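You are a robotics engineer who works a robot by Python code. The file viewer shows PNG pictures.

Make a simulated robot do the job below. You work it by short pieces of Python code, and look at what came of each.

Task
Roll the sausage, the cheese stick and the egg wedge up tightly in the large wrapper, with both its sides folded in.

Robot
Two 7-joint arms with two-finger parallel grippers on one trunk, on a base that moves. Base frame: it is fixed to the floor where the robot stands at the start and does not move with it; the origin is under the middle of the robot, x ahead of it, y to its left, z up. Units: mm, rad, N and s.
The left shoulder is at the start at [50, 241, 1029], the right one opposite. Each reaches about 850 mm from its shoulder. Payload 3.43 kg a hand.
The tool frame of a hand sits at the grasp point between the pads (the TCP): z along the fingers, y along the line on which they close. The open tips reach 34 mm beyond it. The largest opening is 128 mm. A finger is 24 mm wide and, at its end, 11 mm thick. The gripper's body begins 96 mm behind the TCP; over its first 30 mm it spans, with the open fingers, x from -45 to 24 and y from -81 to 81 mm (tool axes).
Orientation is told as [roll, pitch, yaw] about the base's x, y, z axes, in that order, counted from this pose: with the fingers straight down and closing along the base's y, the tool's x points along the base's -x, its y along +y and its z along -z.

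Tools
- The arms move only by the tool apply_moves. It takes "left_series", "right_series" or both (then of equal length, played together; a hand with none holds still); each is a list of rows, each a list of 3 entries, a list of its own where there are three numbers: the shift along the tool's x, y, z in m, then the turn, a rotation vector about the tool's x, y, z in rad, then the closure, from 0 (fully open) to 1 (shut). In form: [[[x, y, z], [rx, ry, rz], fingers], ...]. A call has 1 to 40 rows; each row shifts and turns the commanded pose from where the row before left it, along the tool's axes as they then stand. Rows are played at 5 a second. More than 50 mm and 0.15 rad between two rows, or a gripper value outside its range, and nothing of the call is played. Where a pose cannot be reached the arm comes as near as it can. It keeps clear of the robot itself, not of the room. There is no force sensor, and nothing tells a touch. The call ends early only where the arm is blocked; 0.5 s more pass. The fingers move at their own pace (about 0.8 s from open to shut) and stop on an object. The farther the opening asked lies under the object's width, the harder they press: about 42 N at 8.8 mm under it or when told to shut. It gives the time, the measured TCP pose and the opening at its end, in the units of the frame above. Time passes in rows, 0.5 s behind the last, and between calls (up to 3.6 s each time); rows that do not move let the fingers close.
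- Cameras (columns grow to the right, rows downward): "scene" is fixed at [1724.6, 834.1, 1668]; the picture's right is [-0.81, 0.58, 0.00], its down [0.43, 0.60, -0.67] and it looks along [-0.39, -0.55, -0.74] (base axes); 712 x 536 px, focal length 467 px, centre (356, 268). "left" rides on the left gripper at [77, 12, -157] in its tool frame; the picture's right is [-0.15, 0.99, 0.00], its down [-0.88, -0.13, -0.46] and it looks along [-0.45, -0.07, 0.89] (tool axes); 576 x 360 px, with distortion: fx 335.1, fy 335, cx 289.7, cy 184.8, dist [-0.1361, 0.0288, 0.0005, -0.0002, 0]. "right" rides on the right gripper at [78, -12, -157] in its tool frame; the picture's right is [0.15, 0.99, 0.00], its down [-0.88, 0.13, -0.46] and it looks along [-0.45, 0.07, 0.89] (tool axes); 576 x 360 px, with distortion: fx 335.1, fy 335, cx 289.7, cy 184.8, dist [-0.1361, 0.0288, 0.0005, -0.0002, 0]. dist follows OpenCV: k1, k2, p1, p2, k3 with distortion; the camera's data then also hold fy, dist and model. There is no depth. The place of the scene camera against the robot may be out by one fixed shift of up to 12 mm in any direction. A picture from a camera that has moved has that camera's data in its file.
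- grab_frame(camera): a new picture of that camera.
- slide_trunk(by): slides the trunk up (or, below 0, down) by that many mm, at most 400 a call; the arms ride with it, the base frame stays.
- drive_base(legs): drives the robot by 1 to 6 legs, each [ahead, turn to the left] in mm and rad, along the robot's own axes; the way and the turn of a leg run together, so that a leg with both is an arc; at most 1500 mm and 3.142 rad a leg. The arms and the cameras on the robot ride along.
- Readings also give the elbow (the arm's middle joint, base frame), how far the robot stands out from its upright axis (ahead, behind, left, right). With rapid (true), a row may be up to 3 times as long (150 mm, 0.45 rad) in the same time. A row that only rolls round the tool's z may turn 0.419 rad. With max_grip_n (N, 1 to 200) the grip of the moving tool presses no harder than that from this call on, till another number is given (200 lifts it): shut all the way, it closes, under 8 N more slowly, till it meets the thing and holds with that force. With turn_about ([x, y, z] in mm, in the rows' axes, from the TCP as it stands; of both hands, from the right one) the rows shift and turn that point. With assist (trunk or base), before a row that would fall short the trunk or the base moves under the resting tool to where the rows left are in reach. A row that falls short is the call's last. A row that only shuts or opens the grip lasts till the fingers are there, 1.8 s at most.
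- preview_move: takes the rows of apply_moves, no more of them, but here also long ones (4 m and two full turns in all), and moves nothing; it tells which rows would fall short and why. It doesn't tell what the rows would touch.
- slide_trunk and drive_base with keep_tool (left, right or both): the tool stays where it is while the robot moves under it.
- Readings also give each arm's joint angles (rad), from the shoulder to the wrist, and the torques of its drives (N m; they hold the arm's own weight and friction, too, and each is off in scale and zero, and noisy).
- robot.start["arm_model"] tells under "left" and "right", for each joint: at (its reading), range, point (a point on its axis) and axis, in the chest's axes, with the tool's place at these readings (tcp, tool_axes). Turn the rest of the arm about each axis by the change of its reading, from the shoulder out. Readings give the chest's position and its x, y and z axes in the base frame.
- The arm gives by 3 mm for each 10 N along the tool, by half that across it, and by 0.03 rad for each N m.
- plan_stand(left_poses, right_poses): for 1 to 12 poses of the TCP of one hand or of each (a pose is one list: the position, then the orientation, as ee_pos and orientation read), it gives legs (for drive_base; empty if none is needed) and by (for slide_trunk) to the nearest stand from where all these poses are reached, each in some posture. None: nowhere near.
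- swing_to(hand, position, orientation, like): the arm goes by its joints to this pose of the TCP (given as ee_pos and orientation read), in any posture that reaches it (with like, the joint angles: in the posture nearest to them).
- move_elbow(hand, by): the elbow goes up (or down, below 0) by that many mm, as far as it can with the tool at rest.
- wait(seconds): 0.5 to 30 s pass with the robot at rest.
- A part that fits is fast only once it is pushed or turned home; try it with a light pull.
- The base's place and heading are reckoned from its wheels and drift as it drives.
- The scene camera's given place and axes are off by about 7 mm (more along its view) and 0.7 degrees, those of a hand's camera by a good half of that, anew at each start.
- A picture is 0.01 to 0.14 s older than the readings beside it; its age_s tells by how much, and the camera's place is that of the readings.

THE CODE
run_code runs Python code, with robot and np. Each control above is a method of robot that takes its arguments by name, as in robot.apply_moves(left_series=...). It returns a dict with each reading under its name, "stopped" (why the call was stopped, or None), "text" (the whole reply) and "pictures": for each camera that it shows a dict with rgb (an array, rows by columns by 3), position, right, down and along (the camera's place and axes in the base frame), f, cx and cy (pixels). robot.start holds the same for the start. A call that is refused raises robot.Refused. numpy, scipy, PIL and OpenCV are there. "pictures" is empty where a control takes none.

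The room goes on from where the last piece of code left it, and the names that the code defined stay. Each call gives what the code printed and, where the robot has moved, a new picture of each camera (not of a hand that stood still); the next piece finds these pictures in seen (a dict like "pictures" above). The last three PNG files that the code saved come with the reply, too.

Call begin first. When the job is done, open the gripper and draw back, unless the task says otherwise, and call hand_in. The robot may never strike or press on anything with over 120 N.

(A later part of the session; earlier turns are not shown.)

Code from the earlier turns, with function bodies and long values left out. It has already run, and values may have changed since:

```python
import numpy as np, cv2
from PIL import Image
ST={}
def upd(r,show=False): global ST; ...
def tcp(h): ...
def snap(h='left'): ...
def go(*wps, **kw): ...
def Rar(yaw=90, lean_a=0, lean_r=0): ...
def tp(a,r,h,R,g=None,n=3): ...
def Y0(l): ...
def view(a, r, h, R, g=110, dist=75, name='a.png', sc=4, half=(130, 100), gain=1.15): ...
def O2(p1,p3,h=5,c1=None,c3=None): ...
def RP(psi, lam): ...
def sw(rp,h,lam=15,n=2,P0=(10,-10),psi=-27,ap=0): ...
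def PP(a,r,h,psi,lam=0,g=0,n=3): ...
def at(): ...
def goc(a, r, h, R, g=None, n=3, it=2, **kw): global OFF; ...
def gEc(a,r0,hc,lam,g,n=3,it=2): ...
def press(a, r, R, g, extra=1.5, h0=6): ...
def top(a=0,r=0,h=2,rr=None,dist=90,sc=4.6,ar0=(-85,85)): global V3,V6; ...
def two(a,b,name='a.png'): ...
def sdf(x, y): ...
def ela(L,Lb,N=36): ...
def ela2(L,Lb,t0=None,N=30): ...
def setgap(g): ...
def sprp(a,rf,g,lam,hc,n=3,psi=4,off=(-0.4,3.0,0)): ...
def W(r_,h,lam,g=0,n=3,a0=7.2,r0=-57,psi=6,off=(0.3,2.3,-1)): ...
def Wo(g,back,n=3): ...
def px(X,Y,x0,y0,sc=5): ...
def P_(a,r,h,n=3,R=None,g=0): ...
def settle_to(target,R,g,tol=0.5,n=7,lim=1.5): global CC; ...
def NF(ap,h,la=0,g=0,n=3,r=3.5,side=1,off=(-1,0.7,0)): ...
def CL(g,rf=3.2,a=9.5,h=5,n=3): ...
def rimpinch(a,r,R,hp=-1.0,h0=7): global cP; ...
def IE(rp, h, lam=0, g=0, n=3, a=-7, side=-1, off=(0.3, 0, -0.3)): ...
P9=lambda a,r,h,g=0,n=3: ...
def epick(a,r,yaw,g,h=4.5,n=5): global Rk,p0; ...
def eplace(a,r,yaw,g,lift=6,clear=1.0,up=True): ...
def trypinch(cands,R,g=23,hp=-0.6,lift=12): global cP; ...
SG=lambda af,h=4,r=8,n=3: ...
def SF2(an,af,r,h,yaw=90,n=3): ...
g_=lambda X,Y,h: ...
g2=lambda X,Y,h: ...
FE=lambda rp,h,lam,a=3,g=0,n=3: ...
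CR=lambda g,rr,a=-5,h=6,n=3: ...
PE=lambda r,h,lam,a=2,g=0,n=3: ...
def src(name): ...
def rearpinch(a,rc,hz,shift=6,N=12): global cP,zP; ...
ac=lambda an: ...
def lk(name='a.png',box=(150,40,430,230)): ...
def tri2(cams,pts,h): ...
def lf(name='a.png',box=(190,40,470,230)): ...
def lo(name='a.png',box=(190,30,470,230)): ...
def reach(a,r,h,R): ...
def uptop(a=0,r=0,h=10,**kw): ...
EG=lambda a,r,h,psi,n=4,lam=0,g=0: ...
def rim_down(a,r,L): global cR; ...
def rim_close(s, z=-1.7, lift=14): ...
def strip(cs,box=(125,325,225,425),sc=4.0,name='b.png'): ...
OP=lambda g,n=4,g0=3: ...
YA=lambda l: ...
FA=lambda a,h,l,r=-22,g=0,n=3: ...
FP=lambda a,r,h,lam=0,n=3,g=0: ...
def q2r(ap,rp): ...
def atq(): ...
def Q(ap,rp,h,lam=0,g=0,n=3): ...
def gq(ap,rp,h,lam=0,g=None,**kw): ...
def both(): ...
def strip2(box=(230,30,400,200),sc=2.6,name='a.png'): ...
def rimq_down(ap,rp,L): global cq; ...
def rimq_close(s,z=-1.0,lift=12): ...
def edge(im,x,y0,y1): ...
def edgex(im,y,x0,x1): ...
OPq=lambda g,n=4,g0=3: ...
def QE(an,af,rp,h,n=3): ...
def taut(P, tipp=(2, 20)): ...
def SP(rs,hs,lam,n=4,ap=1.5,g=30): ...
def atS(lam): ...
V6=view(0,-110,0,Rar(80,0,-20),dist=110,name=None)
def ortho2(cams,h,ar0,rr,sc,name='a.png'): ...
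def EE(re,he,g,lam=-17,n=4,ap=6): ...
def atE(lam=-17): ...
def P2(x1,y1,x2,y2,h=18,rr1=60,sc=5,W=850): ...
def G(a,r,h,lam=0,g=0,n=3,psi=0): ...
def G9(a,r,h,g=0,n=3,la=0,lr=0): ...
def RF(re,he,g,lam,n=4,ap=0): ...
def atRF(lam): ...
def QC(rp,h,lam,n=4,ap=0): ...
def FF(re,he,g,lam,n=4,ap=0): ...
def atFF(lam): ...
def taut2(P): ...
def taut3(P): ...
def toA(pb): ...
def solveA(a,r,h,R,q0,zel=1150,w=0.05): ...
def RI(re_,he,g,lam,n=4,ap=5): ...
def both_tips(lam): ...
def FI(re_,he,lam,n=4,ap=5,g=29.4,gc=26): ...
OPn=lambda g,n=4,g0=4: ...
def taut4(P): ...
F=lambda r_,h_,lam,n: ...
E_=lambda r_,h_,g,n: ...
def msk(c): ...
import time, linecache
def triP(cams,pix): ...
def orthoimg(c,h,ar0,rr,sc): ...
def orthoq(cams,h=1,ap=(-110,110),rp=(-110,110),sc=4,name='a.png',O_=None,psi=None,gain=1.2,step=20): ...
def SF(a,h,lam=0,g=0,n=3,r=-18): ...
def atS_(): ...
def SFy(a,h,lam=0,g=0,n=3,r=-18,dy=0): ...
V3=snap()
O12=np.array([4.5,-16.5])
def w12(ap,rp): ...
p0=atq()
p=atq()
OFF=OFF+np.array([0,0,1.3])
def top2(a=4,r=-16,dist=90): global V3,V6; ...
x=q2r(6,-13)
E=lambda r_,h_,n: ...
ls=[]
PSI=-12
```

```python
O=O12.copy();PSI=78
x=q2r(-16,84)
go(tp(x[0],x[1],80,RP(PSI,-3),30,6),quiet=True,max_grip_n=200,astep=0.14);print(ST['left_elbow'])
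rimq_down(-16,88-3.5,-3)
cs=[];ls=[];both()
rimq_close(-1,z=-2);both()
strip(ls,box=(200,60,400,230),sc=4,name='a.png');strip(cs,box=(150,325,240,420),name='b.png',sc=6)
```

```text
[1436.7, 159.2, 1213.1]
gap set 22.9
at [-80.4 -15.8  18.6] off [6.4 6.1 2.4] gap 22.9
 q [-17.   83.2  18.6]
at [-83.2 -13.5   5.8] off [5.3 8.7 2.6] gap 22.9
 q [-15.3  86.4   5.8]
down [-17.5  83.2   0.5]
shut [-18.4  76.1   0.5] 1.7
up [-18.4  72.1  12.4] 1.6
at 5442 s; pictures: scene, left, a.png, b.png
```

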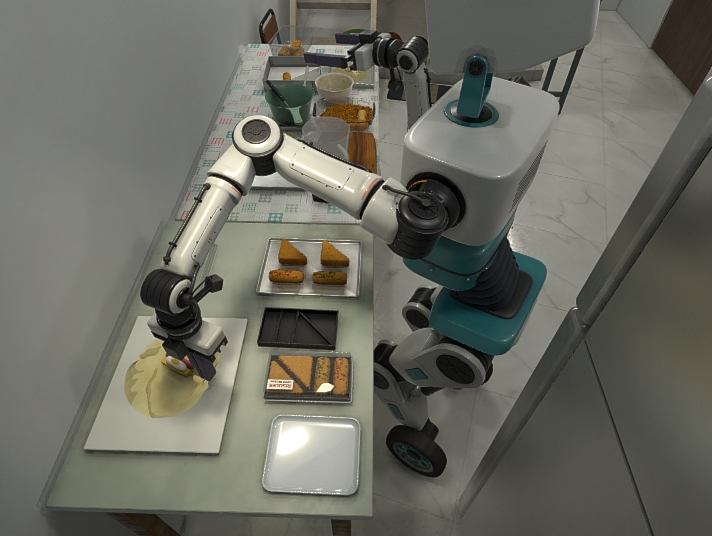

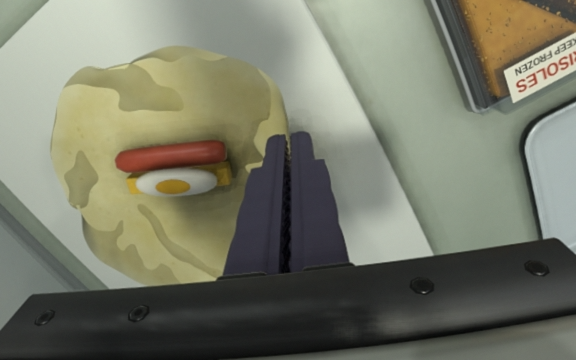

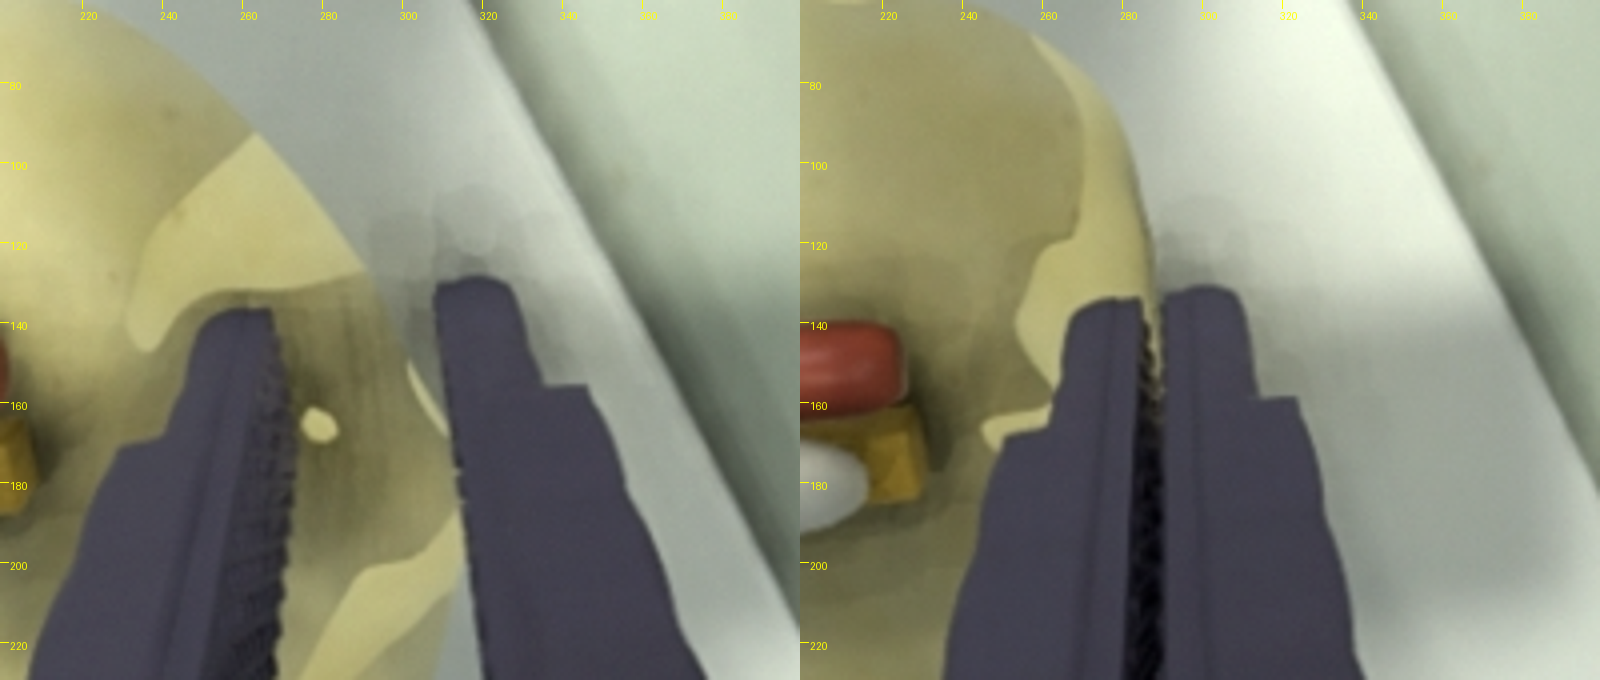

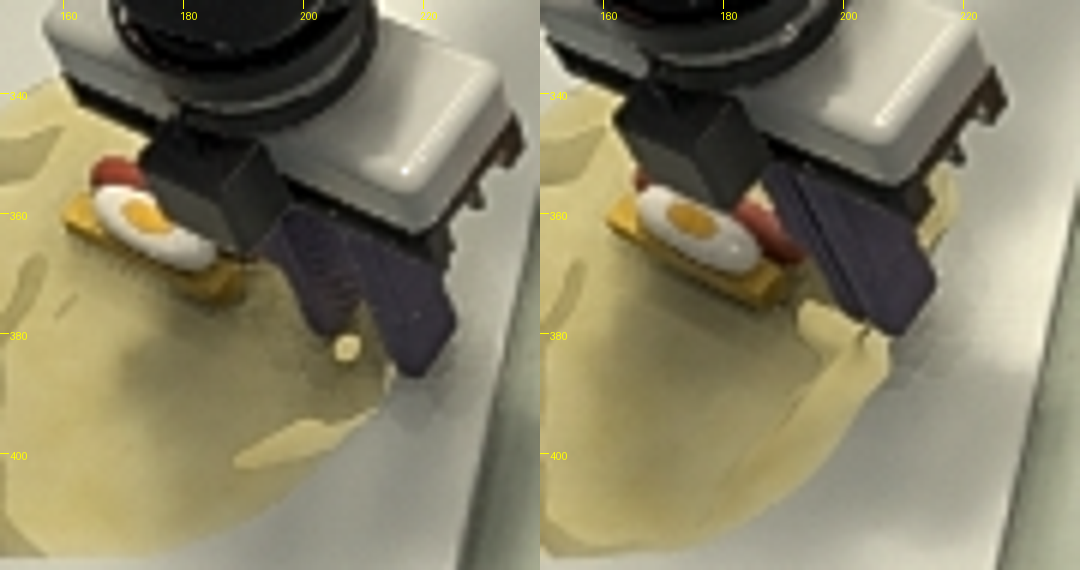

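```python
OFF=OFF+np.r_[q2r(-17.5,72.5)-q2r(-16,73.5),0.4]
cs=[];ls=[]
go(SFy(-70,21,2,0,3,-17),SFy(-62,33,5,0,3,-17),SFy(-51,42,9,0,3,-17),SFy(-37,46,12,0,3,-16,1),quiet=True,max_grip_n=15);print(np.round(atS_(),1));both()
go(SFy(-24,45,15,0,3,-15,2),SFy(-13,39,15,0,3,-14,4),quiet=True);print(np.round(atS_(),1));both()
go(SFy(-6,34,13,0,3,-13,5),SFy(-2,31,10,0,3,-13,6),quiet=True);print(np.round(atS_(),1));both()
strip(ls,box=(190,30,410,250),sc=2.7,name='a.png');strip(cs,box=(120,320,230,425),name='b.png',sc=5.2)
```

```text
[-35.3 -16.3  46.    1.6]
[-11.2 -12.9  38.7   1.6]
[ -2.  -13.5  30.9   1.6]
at 5449 s; pictures: scene, left, a.png, b.png
```

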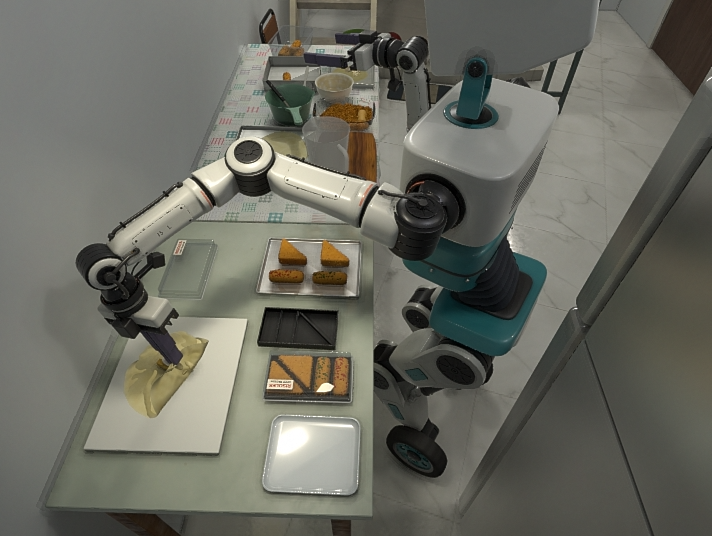

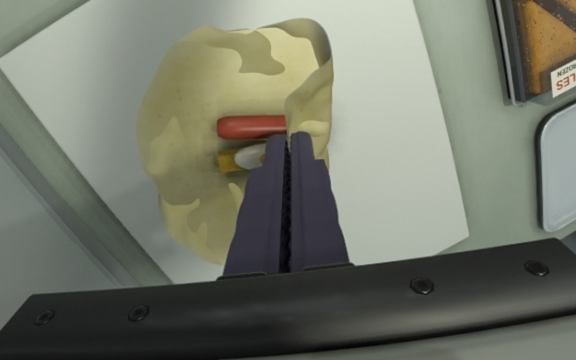

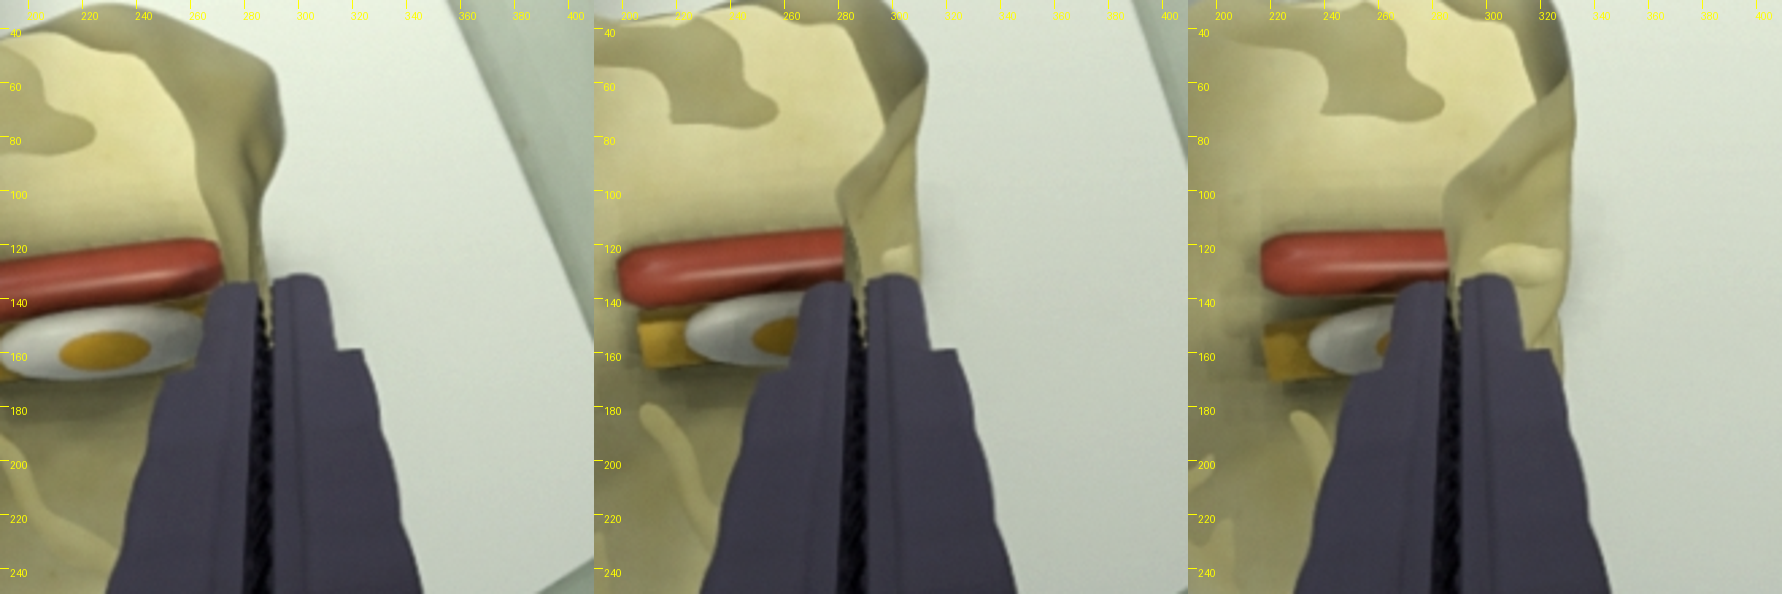

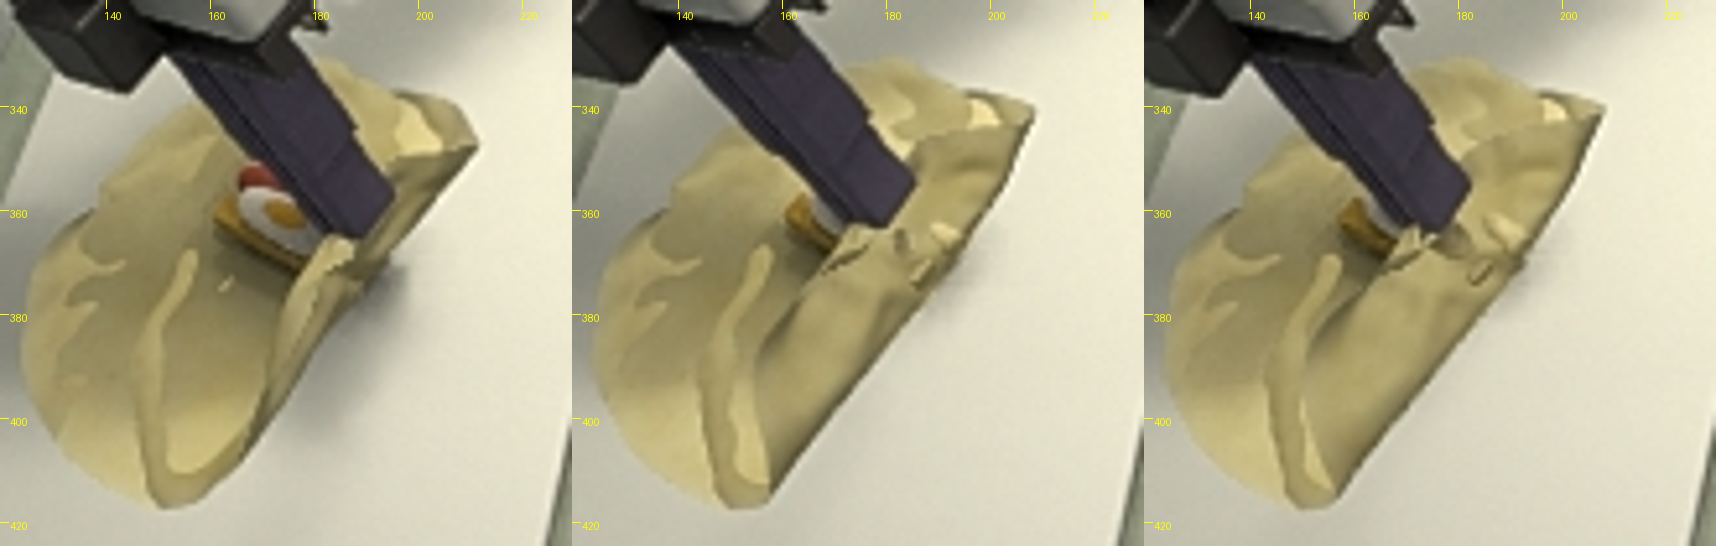

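```python
cs=[];ls=[]
go(SFy(3,31,6,12,4,-13,5),SFy(3,31,6,12,3,-13,5),quiet=True,max_grip_n=200);print(np.round(atS_(),1));both()
go(SFy(14,30.5,3,14,5,-13,4),quiet=True);print(np.round(atS_(),1));both()
go(SFy(16,38,2,14,3,-13,4),SFy(16,55,0,14,3,-13,4),quiet=True);both()
strip(ls,box=(190,30,410,250),sc=2.7,name='b.png');strip(cs,box=(120,320,230,425),name='c.png',sc=5.2)
top2();orthoq([V3,V6],h=8,ap=(-65,105),sc=4.4,psi=-12)
```

```text
[  4.3 -12.9  30.4  11.8]
[ 14.5 -12.3  30.1  18.9]
at 5460 s; pictures: scene, left, b.png, c.png, a.png
```

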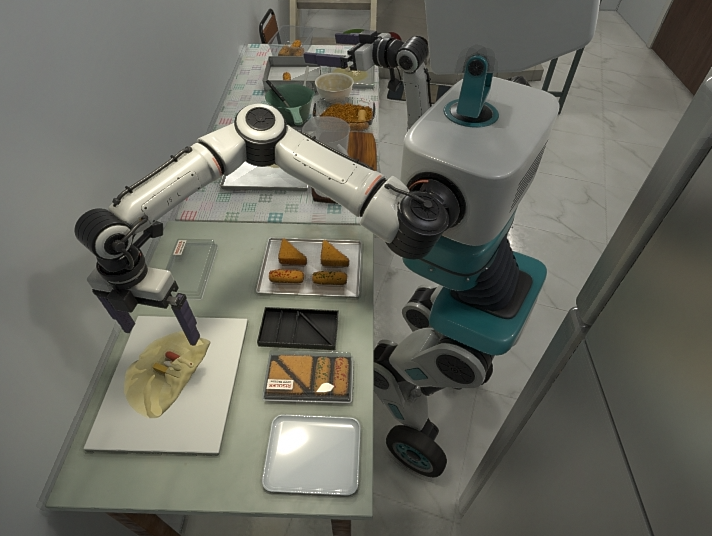

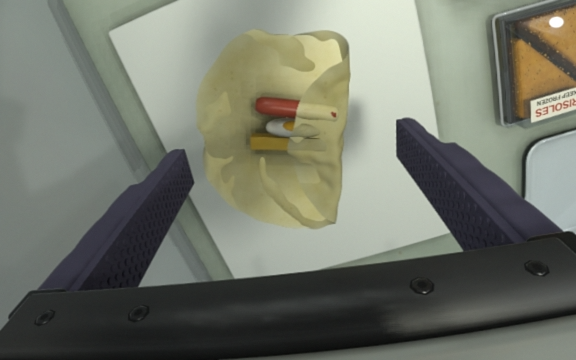

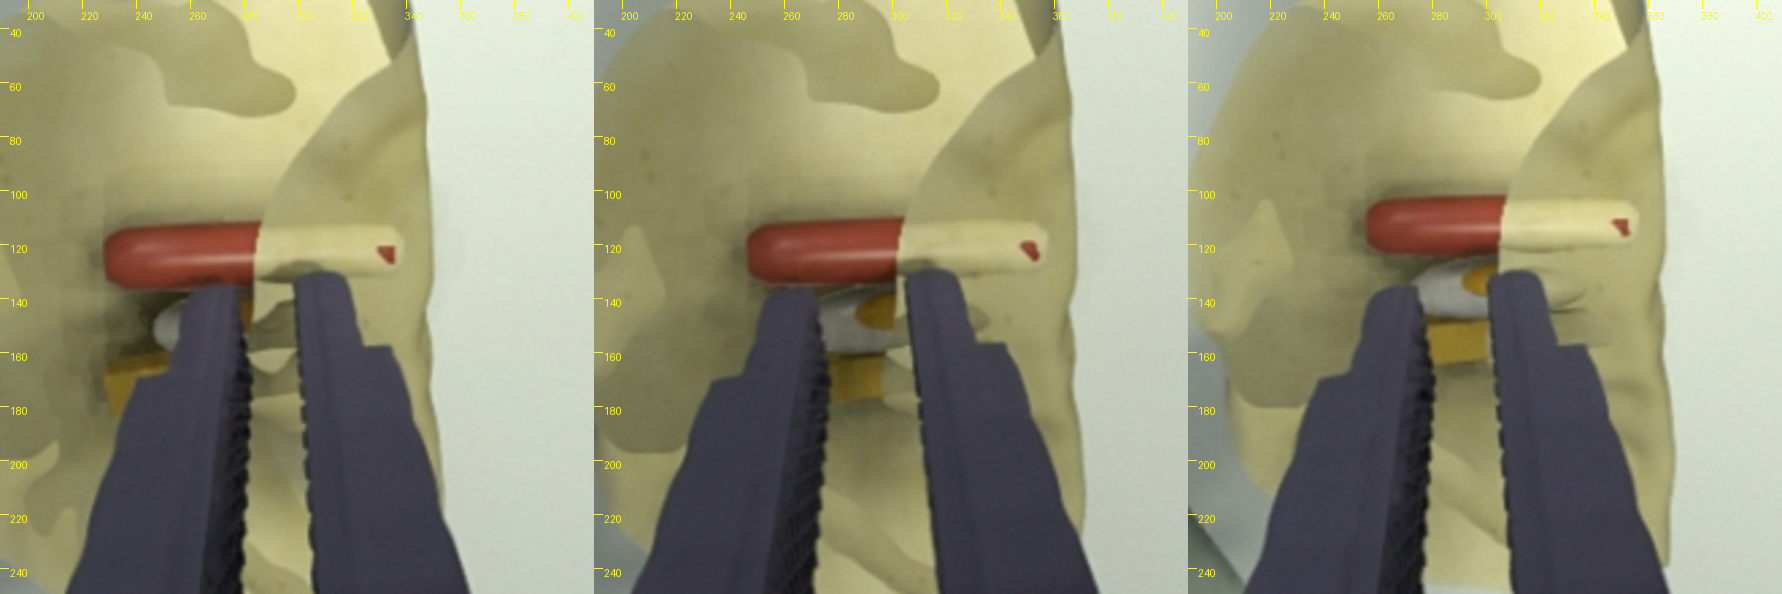

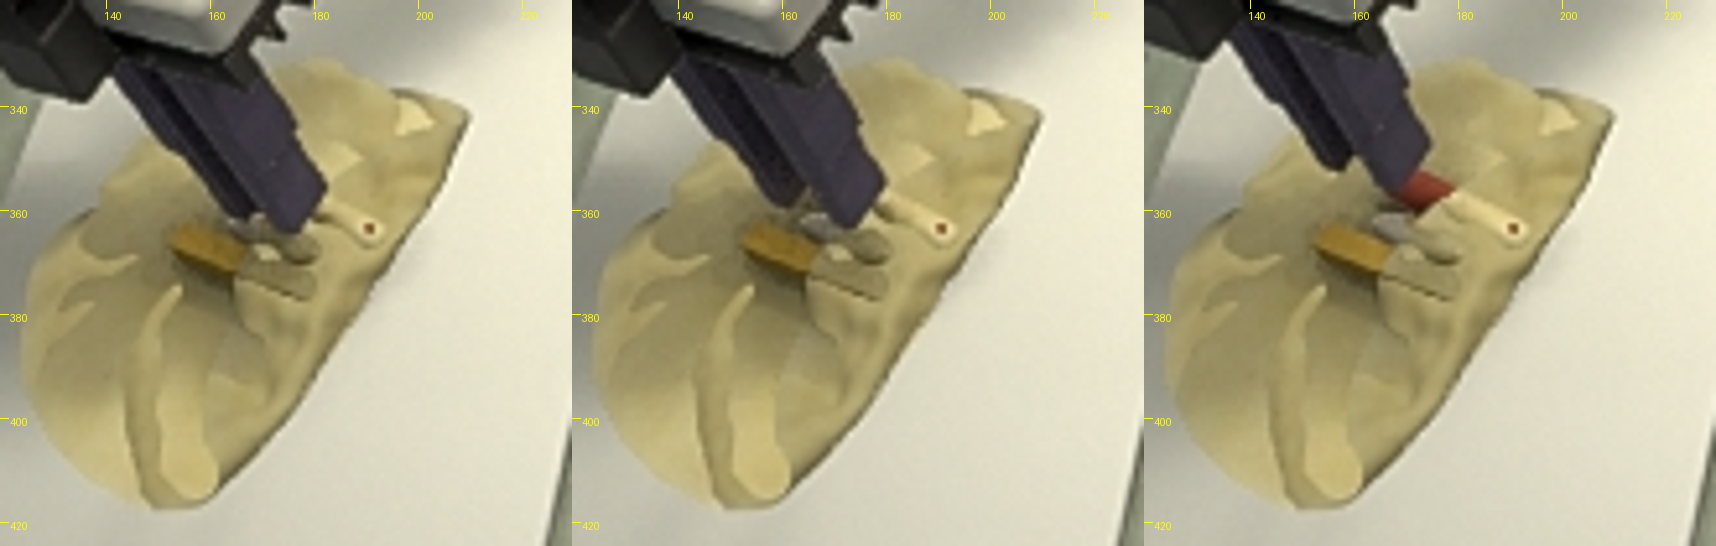

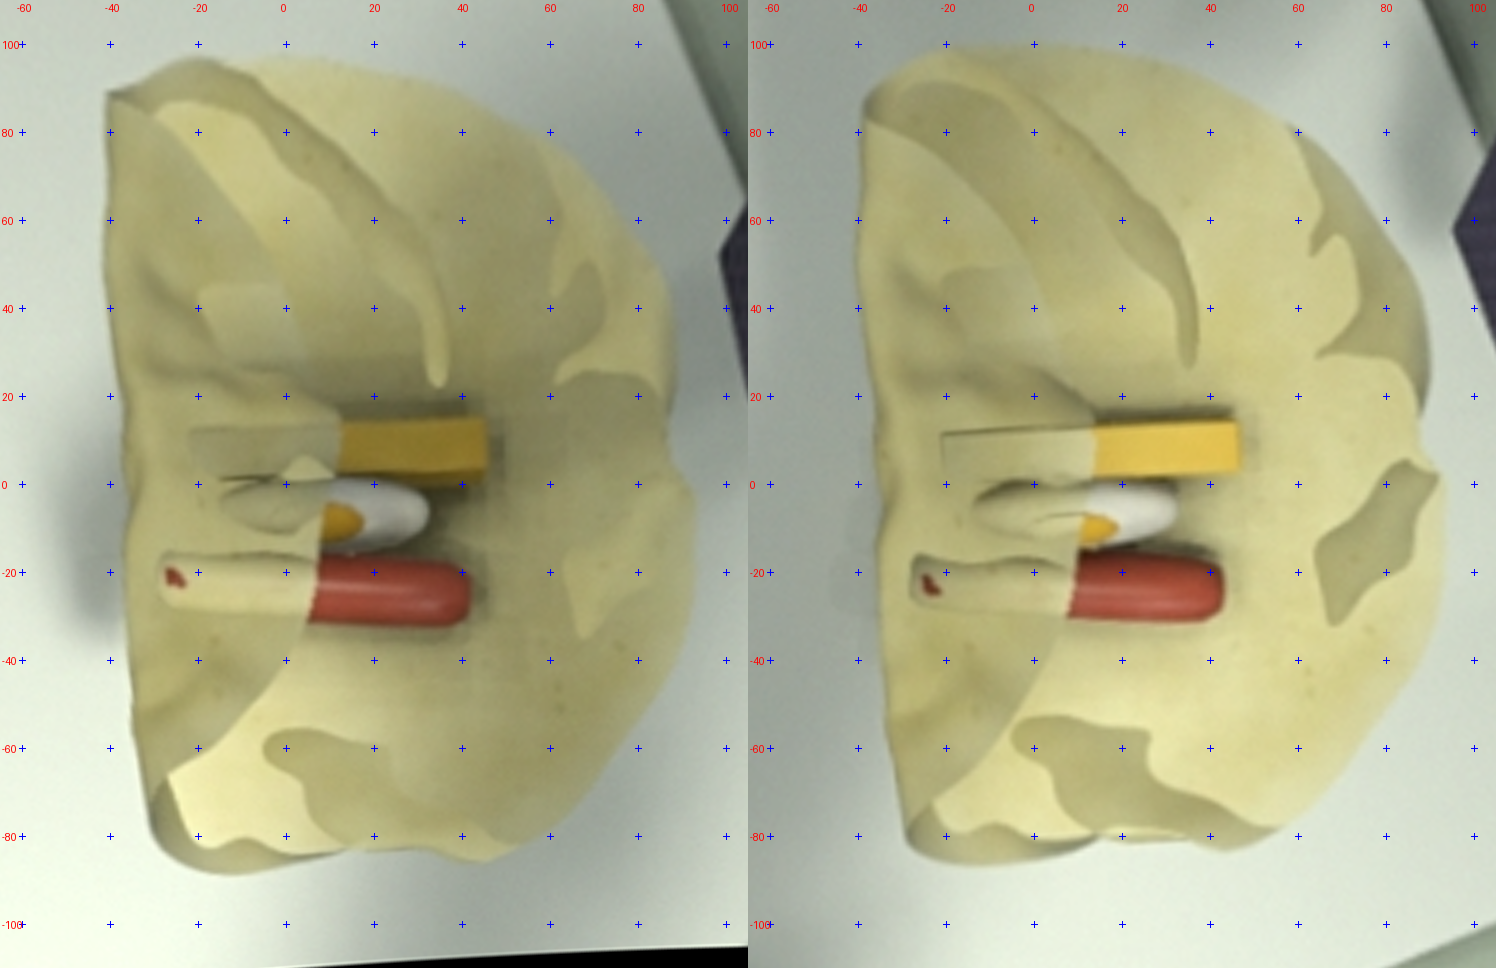

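```python
s0=robot.start['pictures']['scene']['rgb']
Image.fromarray(s0[300:470,70:260]).resize((1330,1190),Image.BICUBIC).save('a.png');print(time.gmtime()[3:5])
```

```text
(11, 10)
at 5460 s; pictures: a.png
```

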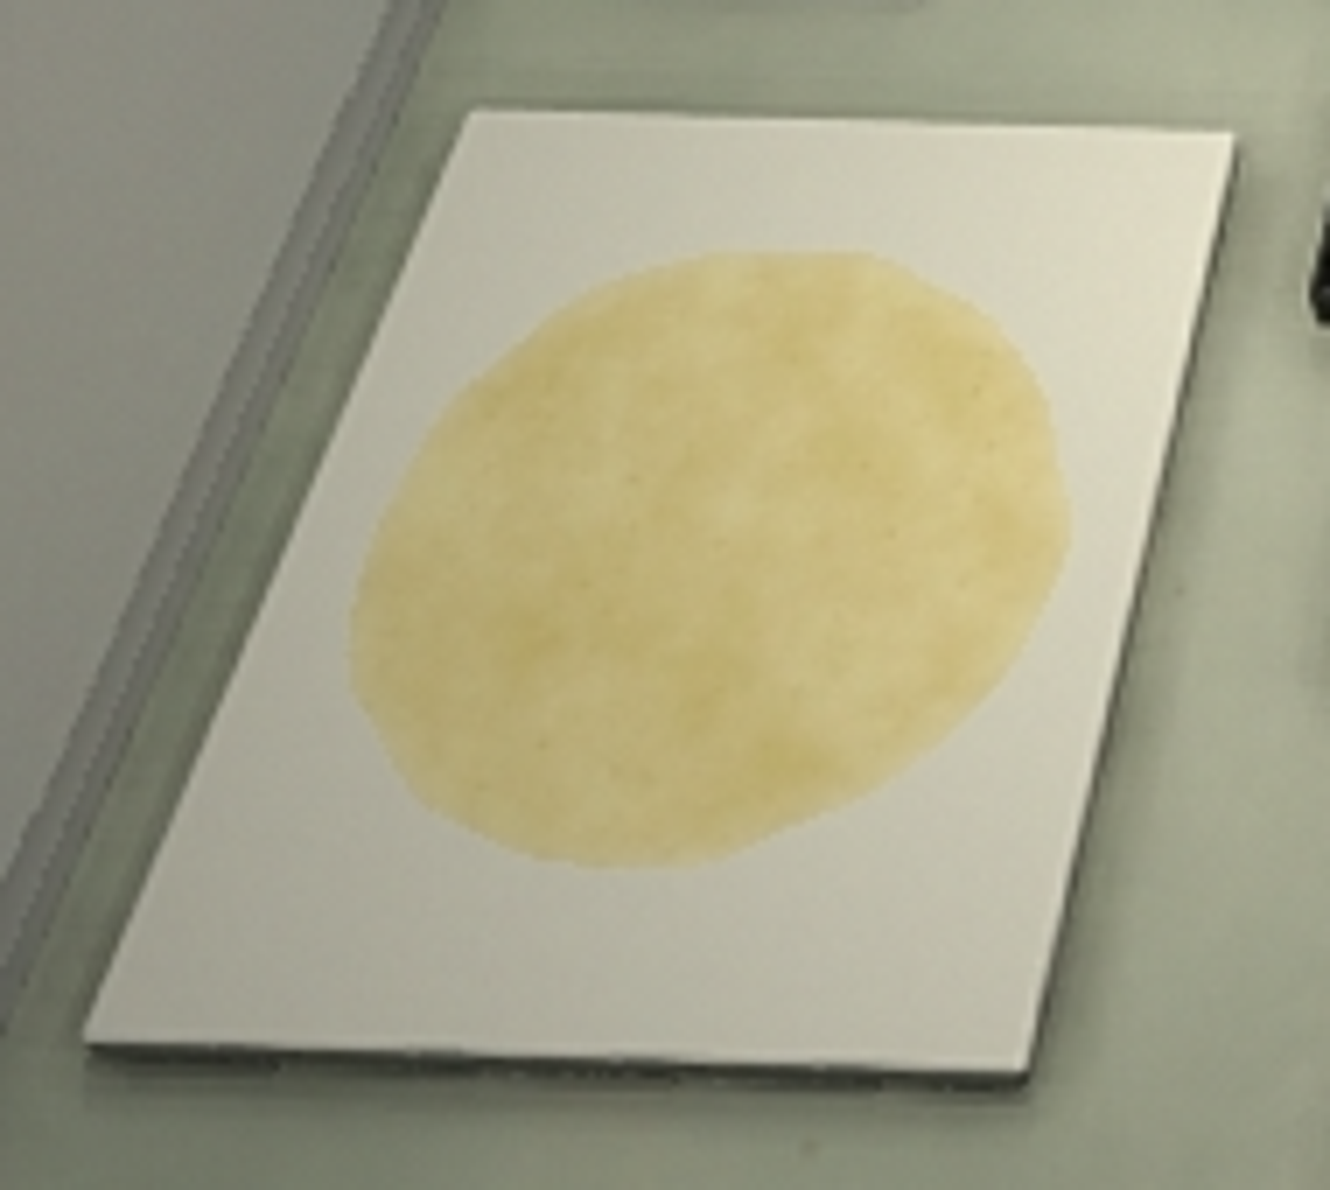

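```python
O=O12.copy();PSI=78
x=q2r(-49,-18)
go(tp(x[0],x[1],60,RP(PSI,8),20,6),quiet=True,max_grip_n=200,astep=0.14);setgap(0)
gq(-49,-18,25,8,0,n=3,it=2)
cs=[];ls=[]
go(SF(18,10,8,0,3,-49),SF(14,5,8,0,3,-49),quiet=True);print(np.round(atS_(),1))
go(SF(-4,5.5,8,0,5,-49),SF(-20,7,8,0,4,-49),quiet=True);print(np.round(atS_(),1));both()
go(SF(-36,9,8,0,4,-47),quiet=True);print(np.round(atS_(),1));both()
go(SF(-52,10,6,0,4,-40),quiet=True);print(np.round(atS_(),1));both()
strip(ls,box=(170,60,410,290),sc=2.5,name='a.png');strip(cs,box=(115,315,240,425),name='b.png',sc=4.7)
```

```text
gap set 0.0
at [ 13.5 -67.3  24.8] off [6.7 7.4 1.5] gap 0.0
 q [-47.8 -19.4  24.8]
[ 13.8 -49.4   6.3   0. ]
[-20.8 -49.8   8.6   0. ]
[-37.1 -49.2  11.3   0. ]
[-52.5 -40.9  10.4   0. ]
at 5470 s; pictures: scene, left, a.png, b.png
```

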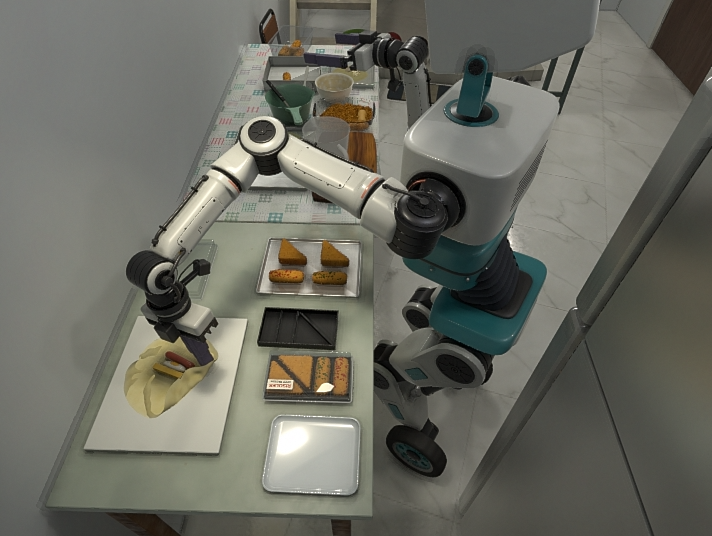

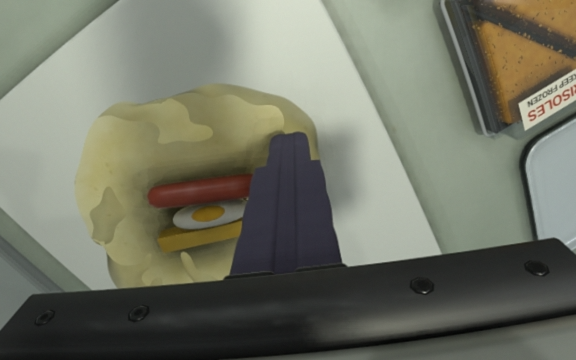

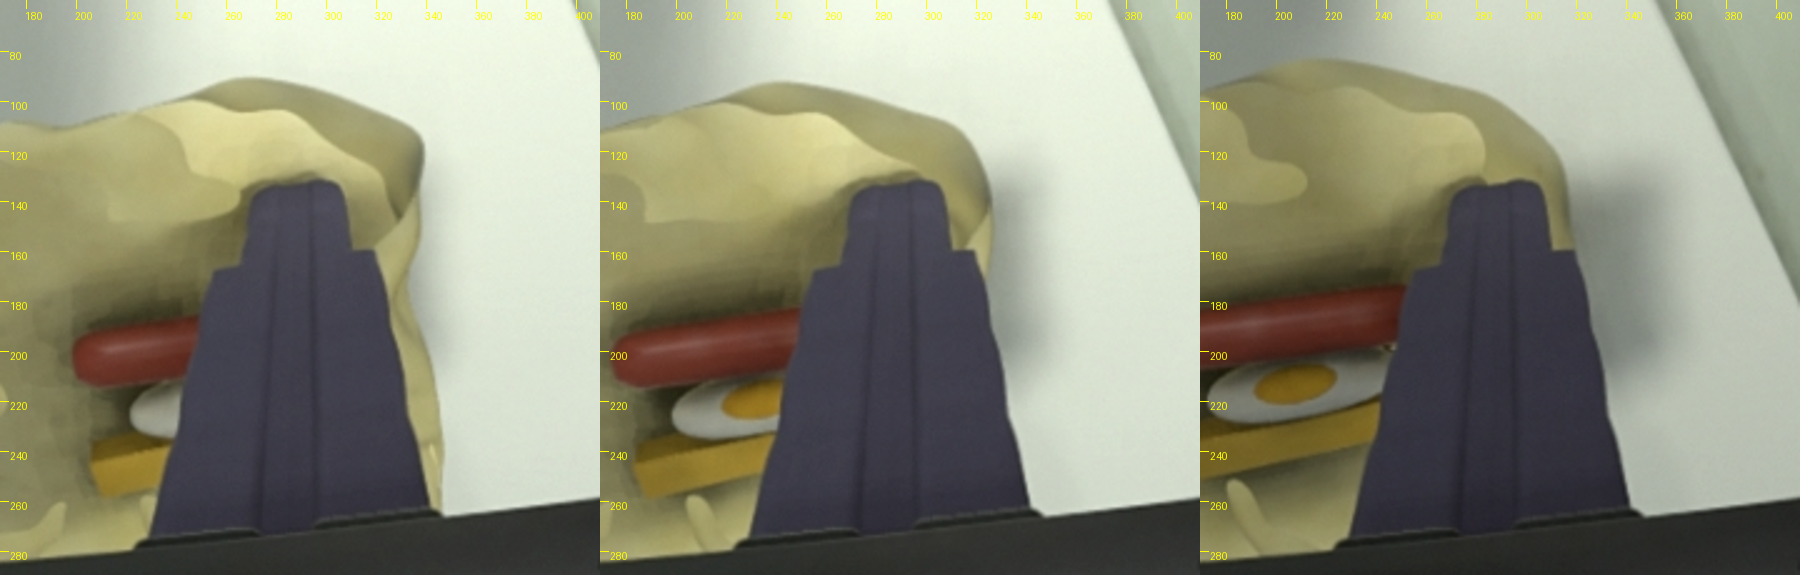

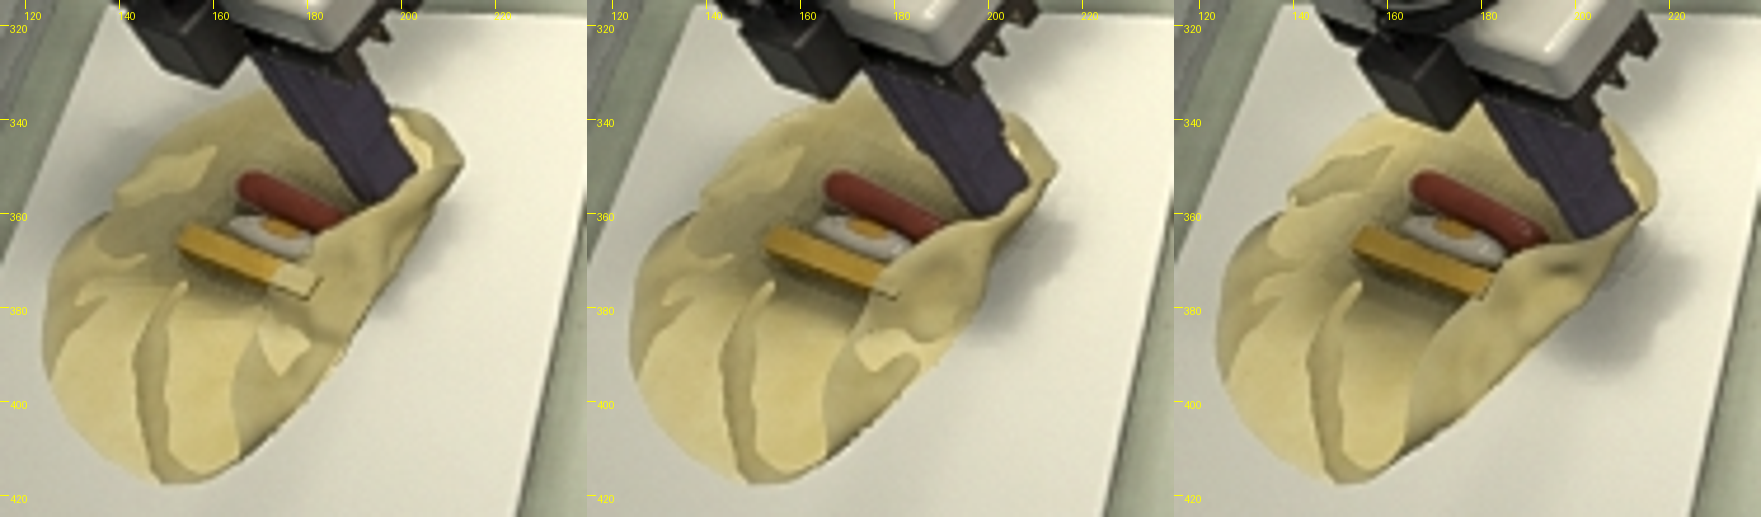

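```python
cs=[];ls=[]
go(SF(-64,9,5,0,4,-24),quiet=True);print(np.round(atS_(),1));both()
go(SF(-74,9,4,0,4,-4),quiet=True);print(np.round(atS_(),1));both()
go(SF(-80,9,3,0,4,14),quiet=True);print(np.round(atS_(),1));both()
strip(cs,box=(115,315,240,425),name='b.png',sc=4.7)
go(SF(-80,50,0,0,4,14),quiet=True)
top2();orthoq([V3,V6],h=10,ap=(-100,100),rp=(-100,100),sc=4.4,psi=-12)
```

```text
[-64.1 -25.   10.9   0. ]
[-73.4  -3.9  12.3   0. ]
[-80.1  13.5  11.2   0. ]
at 5480 s; pictures: scene, left, b.png, a.png
```

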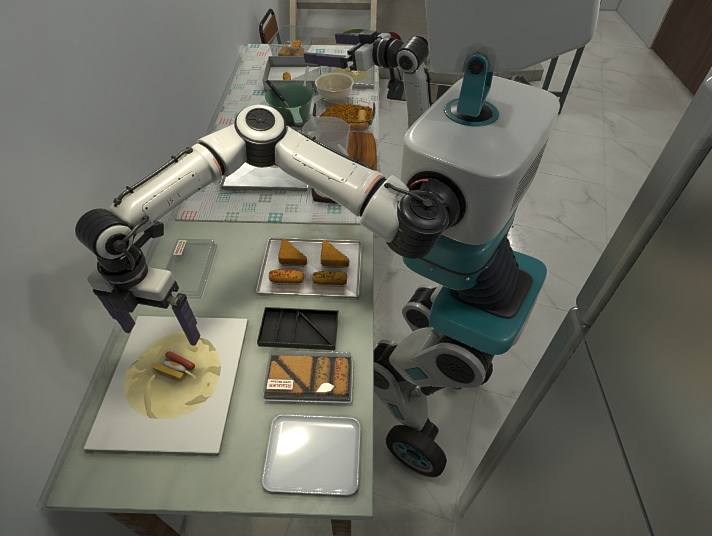

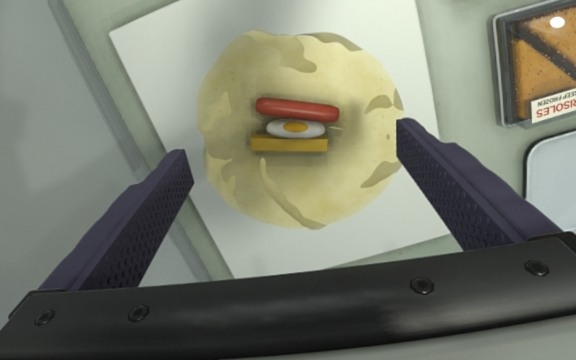

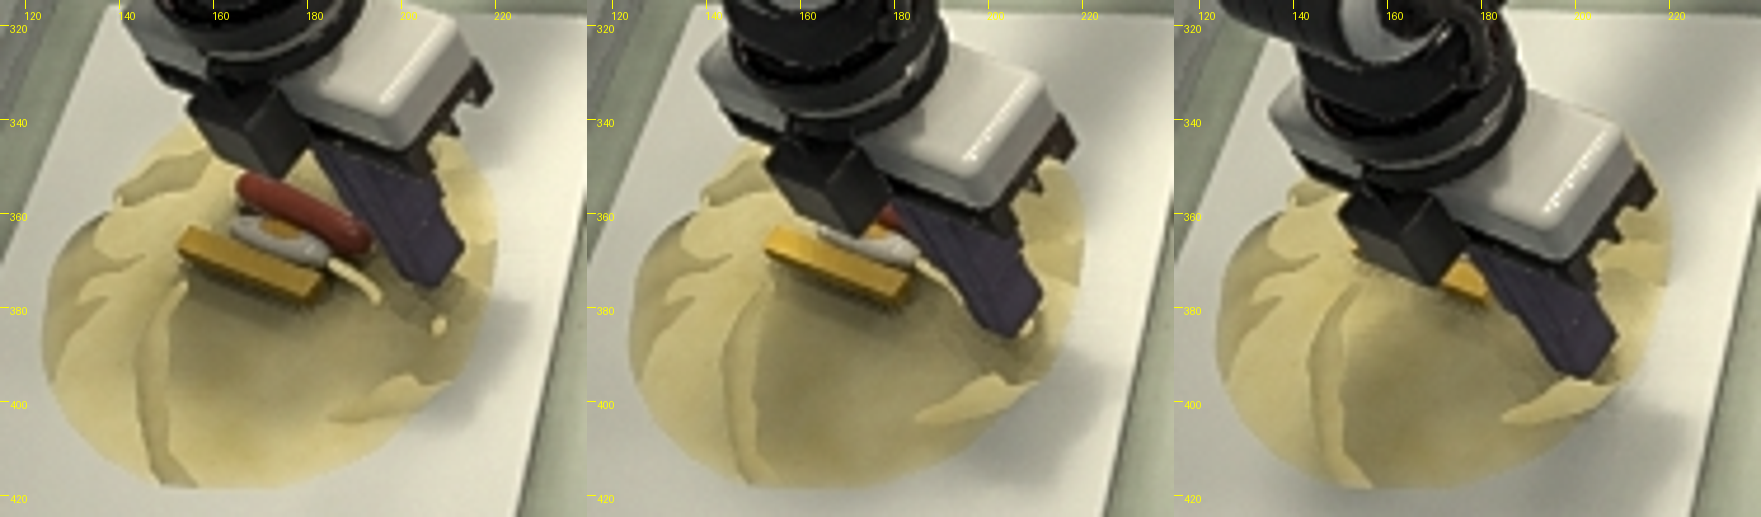

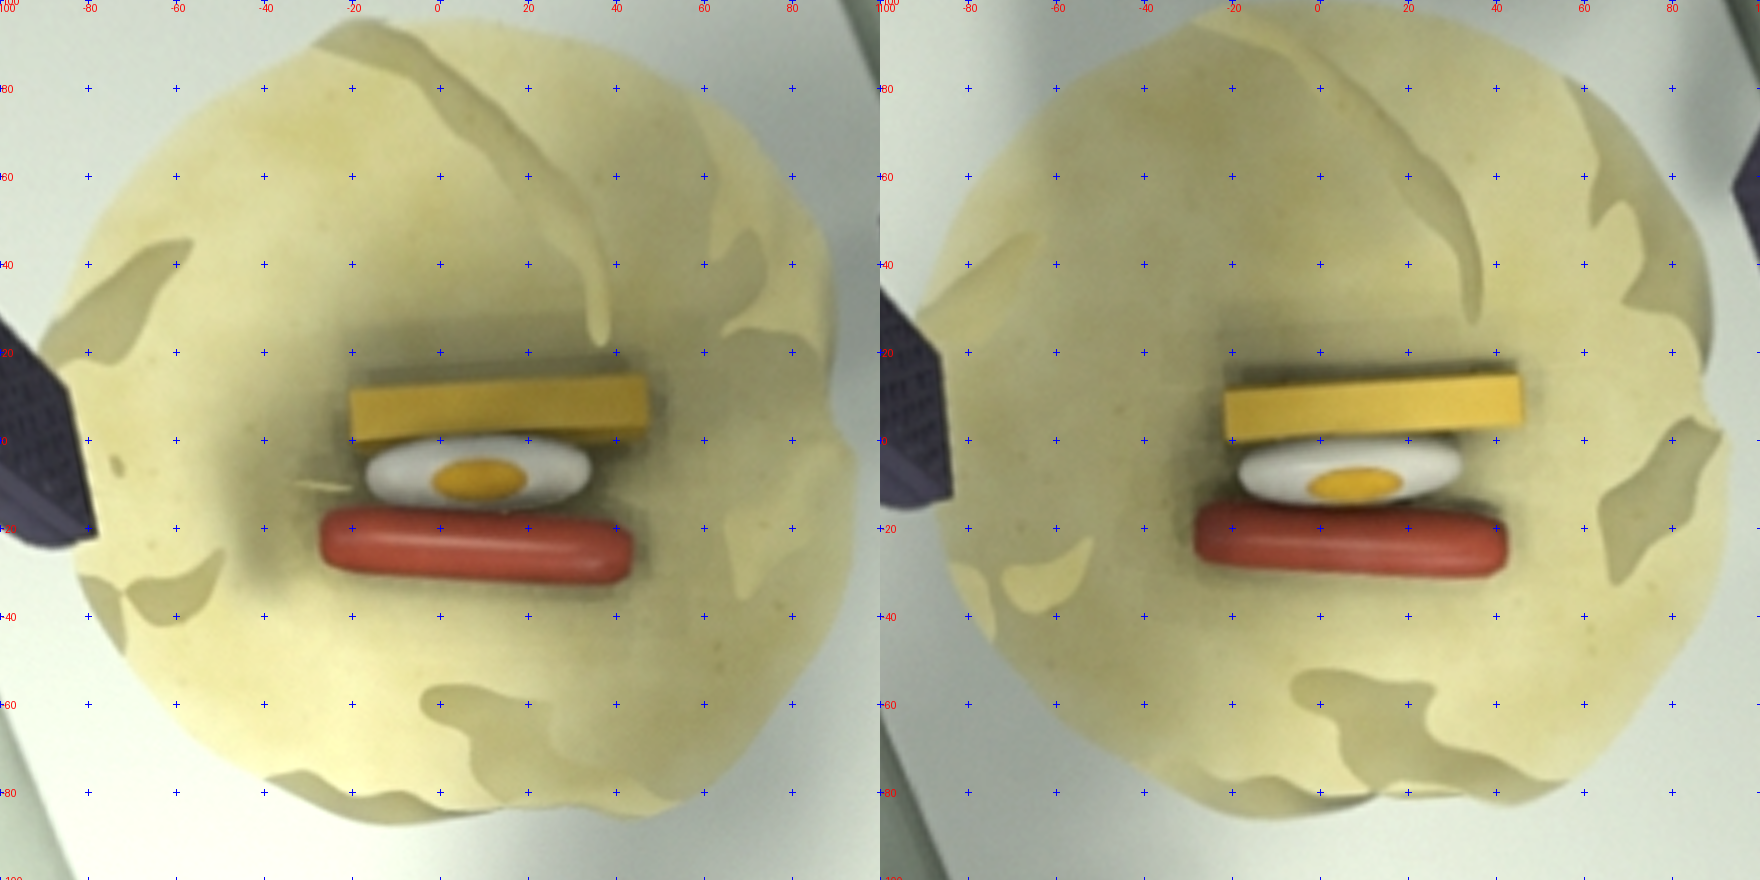

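```python
def endmove(c0,ang0,c1,ang1,ln,off=0,hl=8,hg=3.5,dz=0,shots=True):
    # take a stick by its ends (frame of w12) and set it down elsewhere
    global O,PSI,OFF
    g0=ln+16
    O=w12(*c0);PSI=78+ang0;x=q2r(off,0)
    go(tp(x[0],x[1],60,RP(PSI,0),g0,6),quiet=True,astep=0.14,max_grip_n=200);setgap(g0)
    gq(off,0,30,0,g0,n=3,it=2);gq(off,0,11,0,g0,n=4,it=2)
    go(Q(off,0,hg,0,g0,4),quiet=True);both()
    go(Q(off,0,hg,0,ln+8,3),Q(off,0,hg,0,ln+2,3),quiet=True,max_grip_n=3)
    go(Q(off,0,hg,0,ln-7,3),Q(off,0,hg,0,ln-7,5),quiet=True,max_grip_n=3);p0=atq();g=ST['left_finger_gap'];print('grip',p0,g)
    if abs(g-ln)>2.5: print('bad width');both();return False
    go(Q(off,0,hg+hl,0,ln-7,4),quiet=True)
    O=w12(*c1);PSI=78+ang1
    go(Q(p0[0],p0[1],hg+hl,0,ln-7,10),quiet=True)
    for hh in (p0[2]+4.5,p0[2]+2.5):
        go(Q(p0[0],p0[1],hh,0,ln-7,4 if hh>p0[2]+3 else 2),quiet=True);p=atq();OFF=OFF+np.r_[q2r(p[0],p[1])-q2r(p0[0],p0[1]),p[2]-hh]*0.7
    go(Q(p0[0],p0[1],p0[2]+dz,0,ln-7,3),quiet=True);print('set',atq(),'want',p0);both()
    go(Q(p0[0],p0[1],p0[2]+dz,0,ln+6,3),Q(p0[0],p0[1],p0[2]+dz,0,g0,4),quiet=True,max_grip_n=20)
    go(Q(p0[0],p0[1],45,0,g0,5),quiet=True);return True
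cs=[];ls=[]
ok=endmove((12.5,7.3),3,(-8,55),0,67.5,off=4,hl=8)
if ok: ok=endmove((7.7,-23.2),-2.5,(-8,41.5),0,71,off=-5,hl=20)
strip(ls,box=(180,60,400,240),sc=2.1,name='b.png')
top2(4,5);orthoq([V3,V6],h=10,ap=(-70,70),rp=(-40,80),sc=6,psi=-12,O_=O12,step=10)
```

```text
gap set 83.5
at [17.9 -7.8 32.2] off [7.  6.7 2.6] gap 83.5
 q [ 4.1  1.  32.2]
at [18.4 -7.7 10.8] off [5.6 6.4 2. ] gap 83.5
 q [ 4.2  0.5 10.8]
grip [ 3.5 -0.5  5.2] 67.5
set [ 2.2 -0.7  5.2] want [ 3.5 -0.5  5.2]
gap set 87.7
at [  6.4 -46.2  30.4] off [6.3 5.7 3.1] gap 87.7
 q [-5.4 -0.6 30.4]
at [  6.3 -45.   12.1] off [7.  7.2 4.3] gap 87.7
 q [-4.3 -0.2 12.1]
grip [-6.4  1.1  2. ] 71.5
set [-7.6  1.4  4.4] want [-6.4  1.1  2. ]
at 5529 s; pictures: scene, left, b.png, a.png
```

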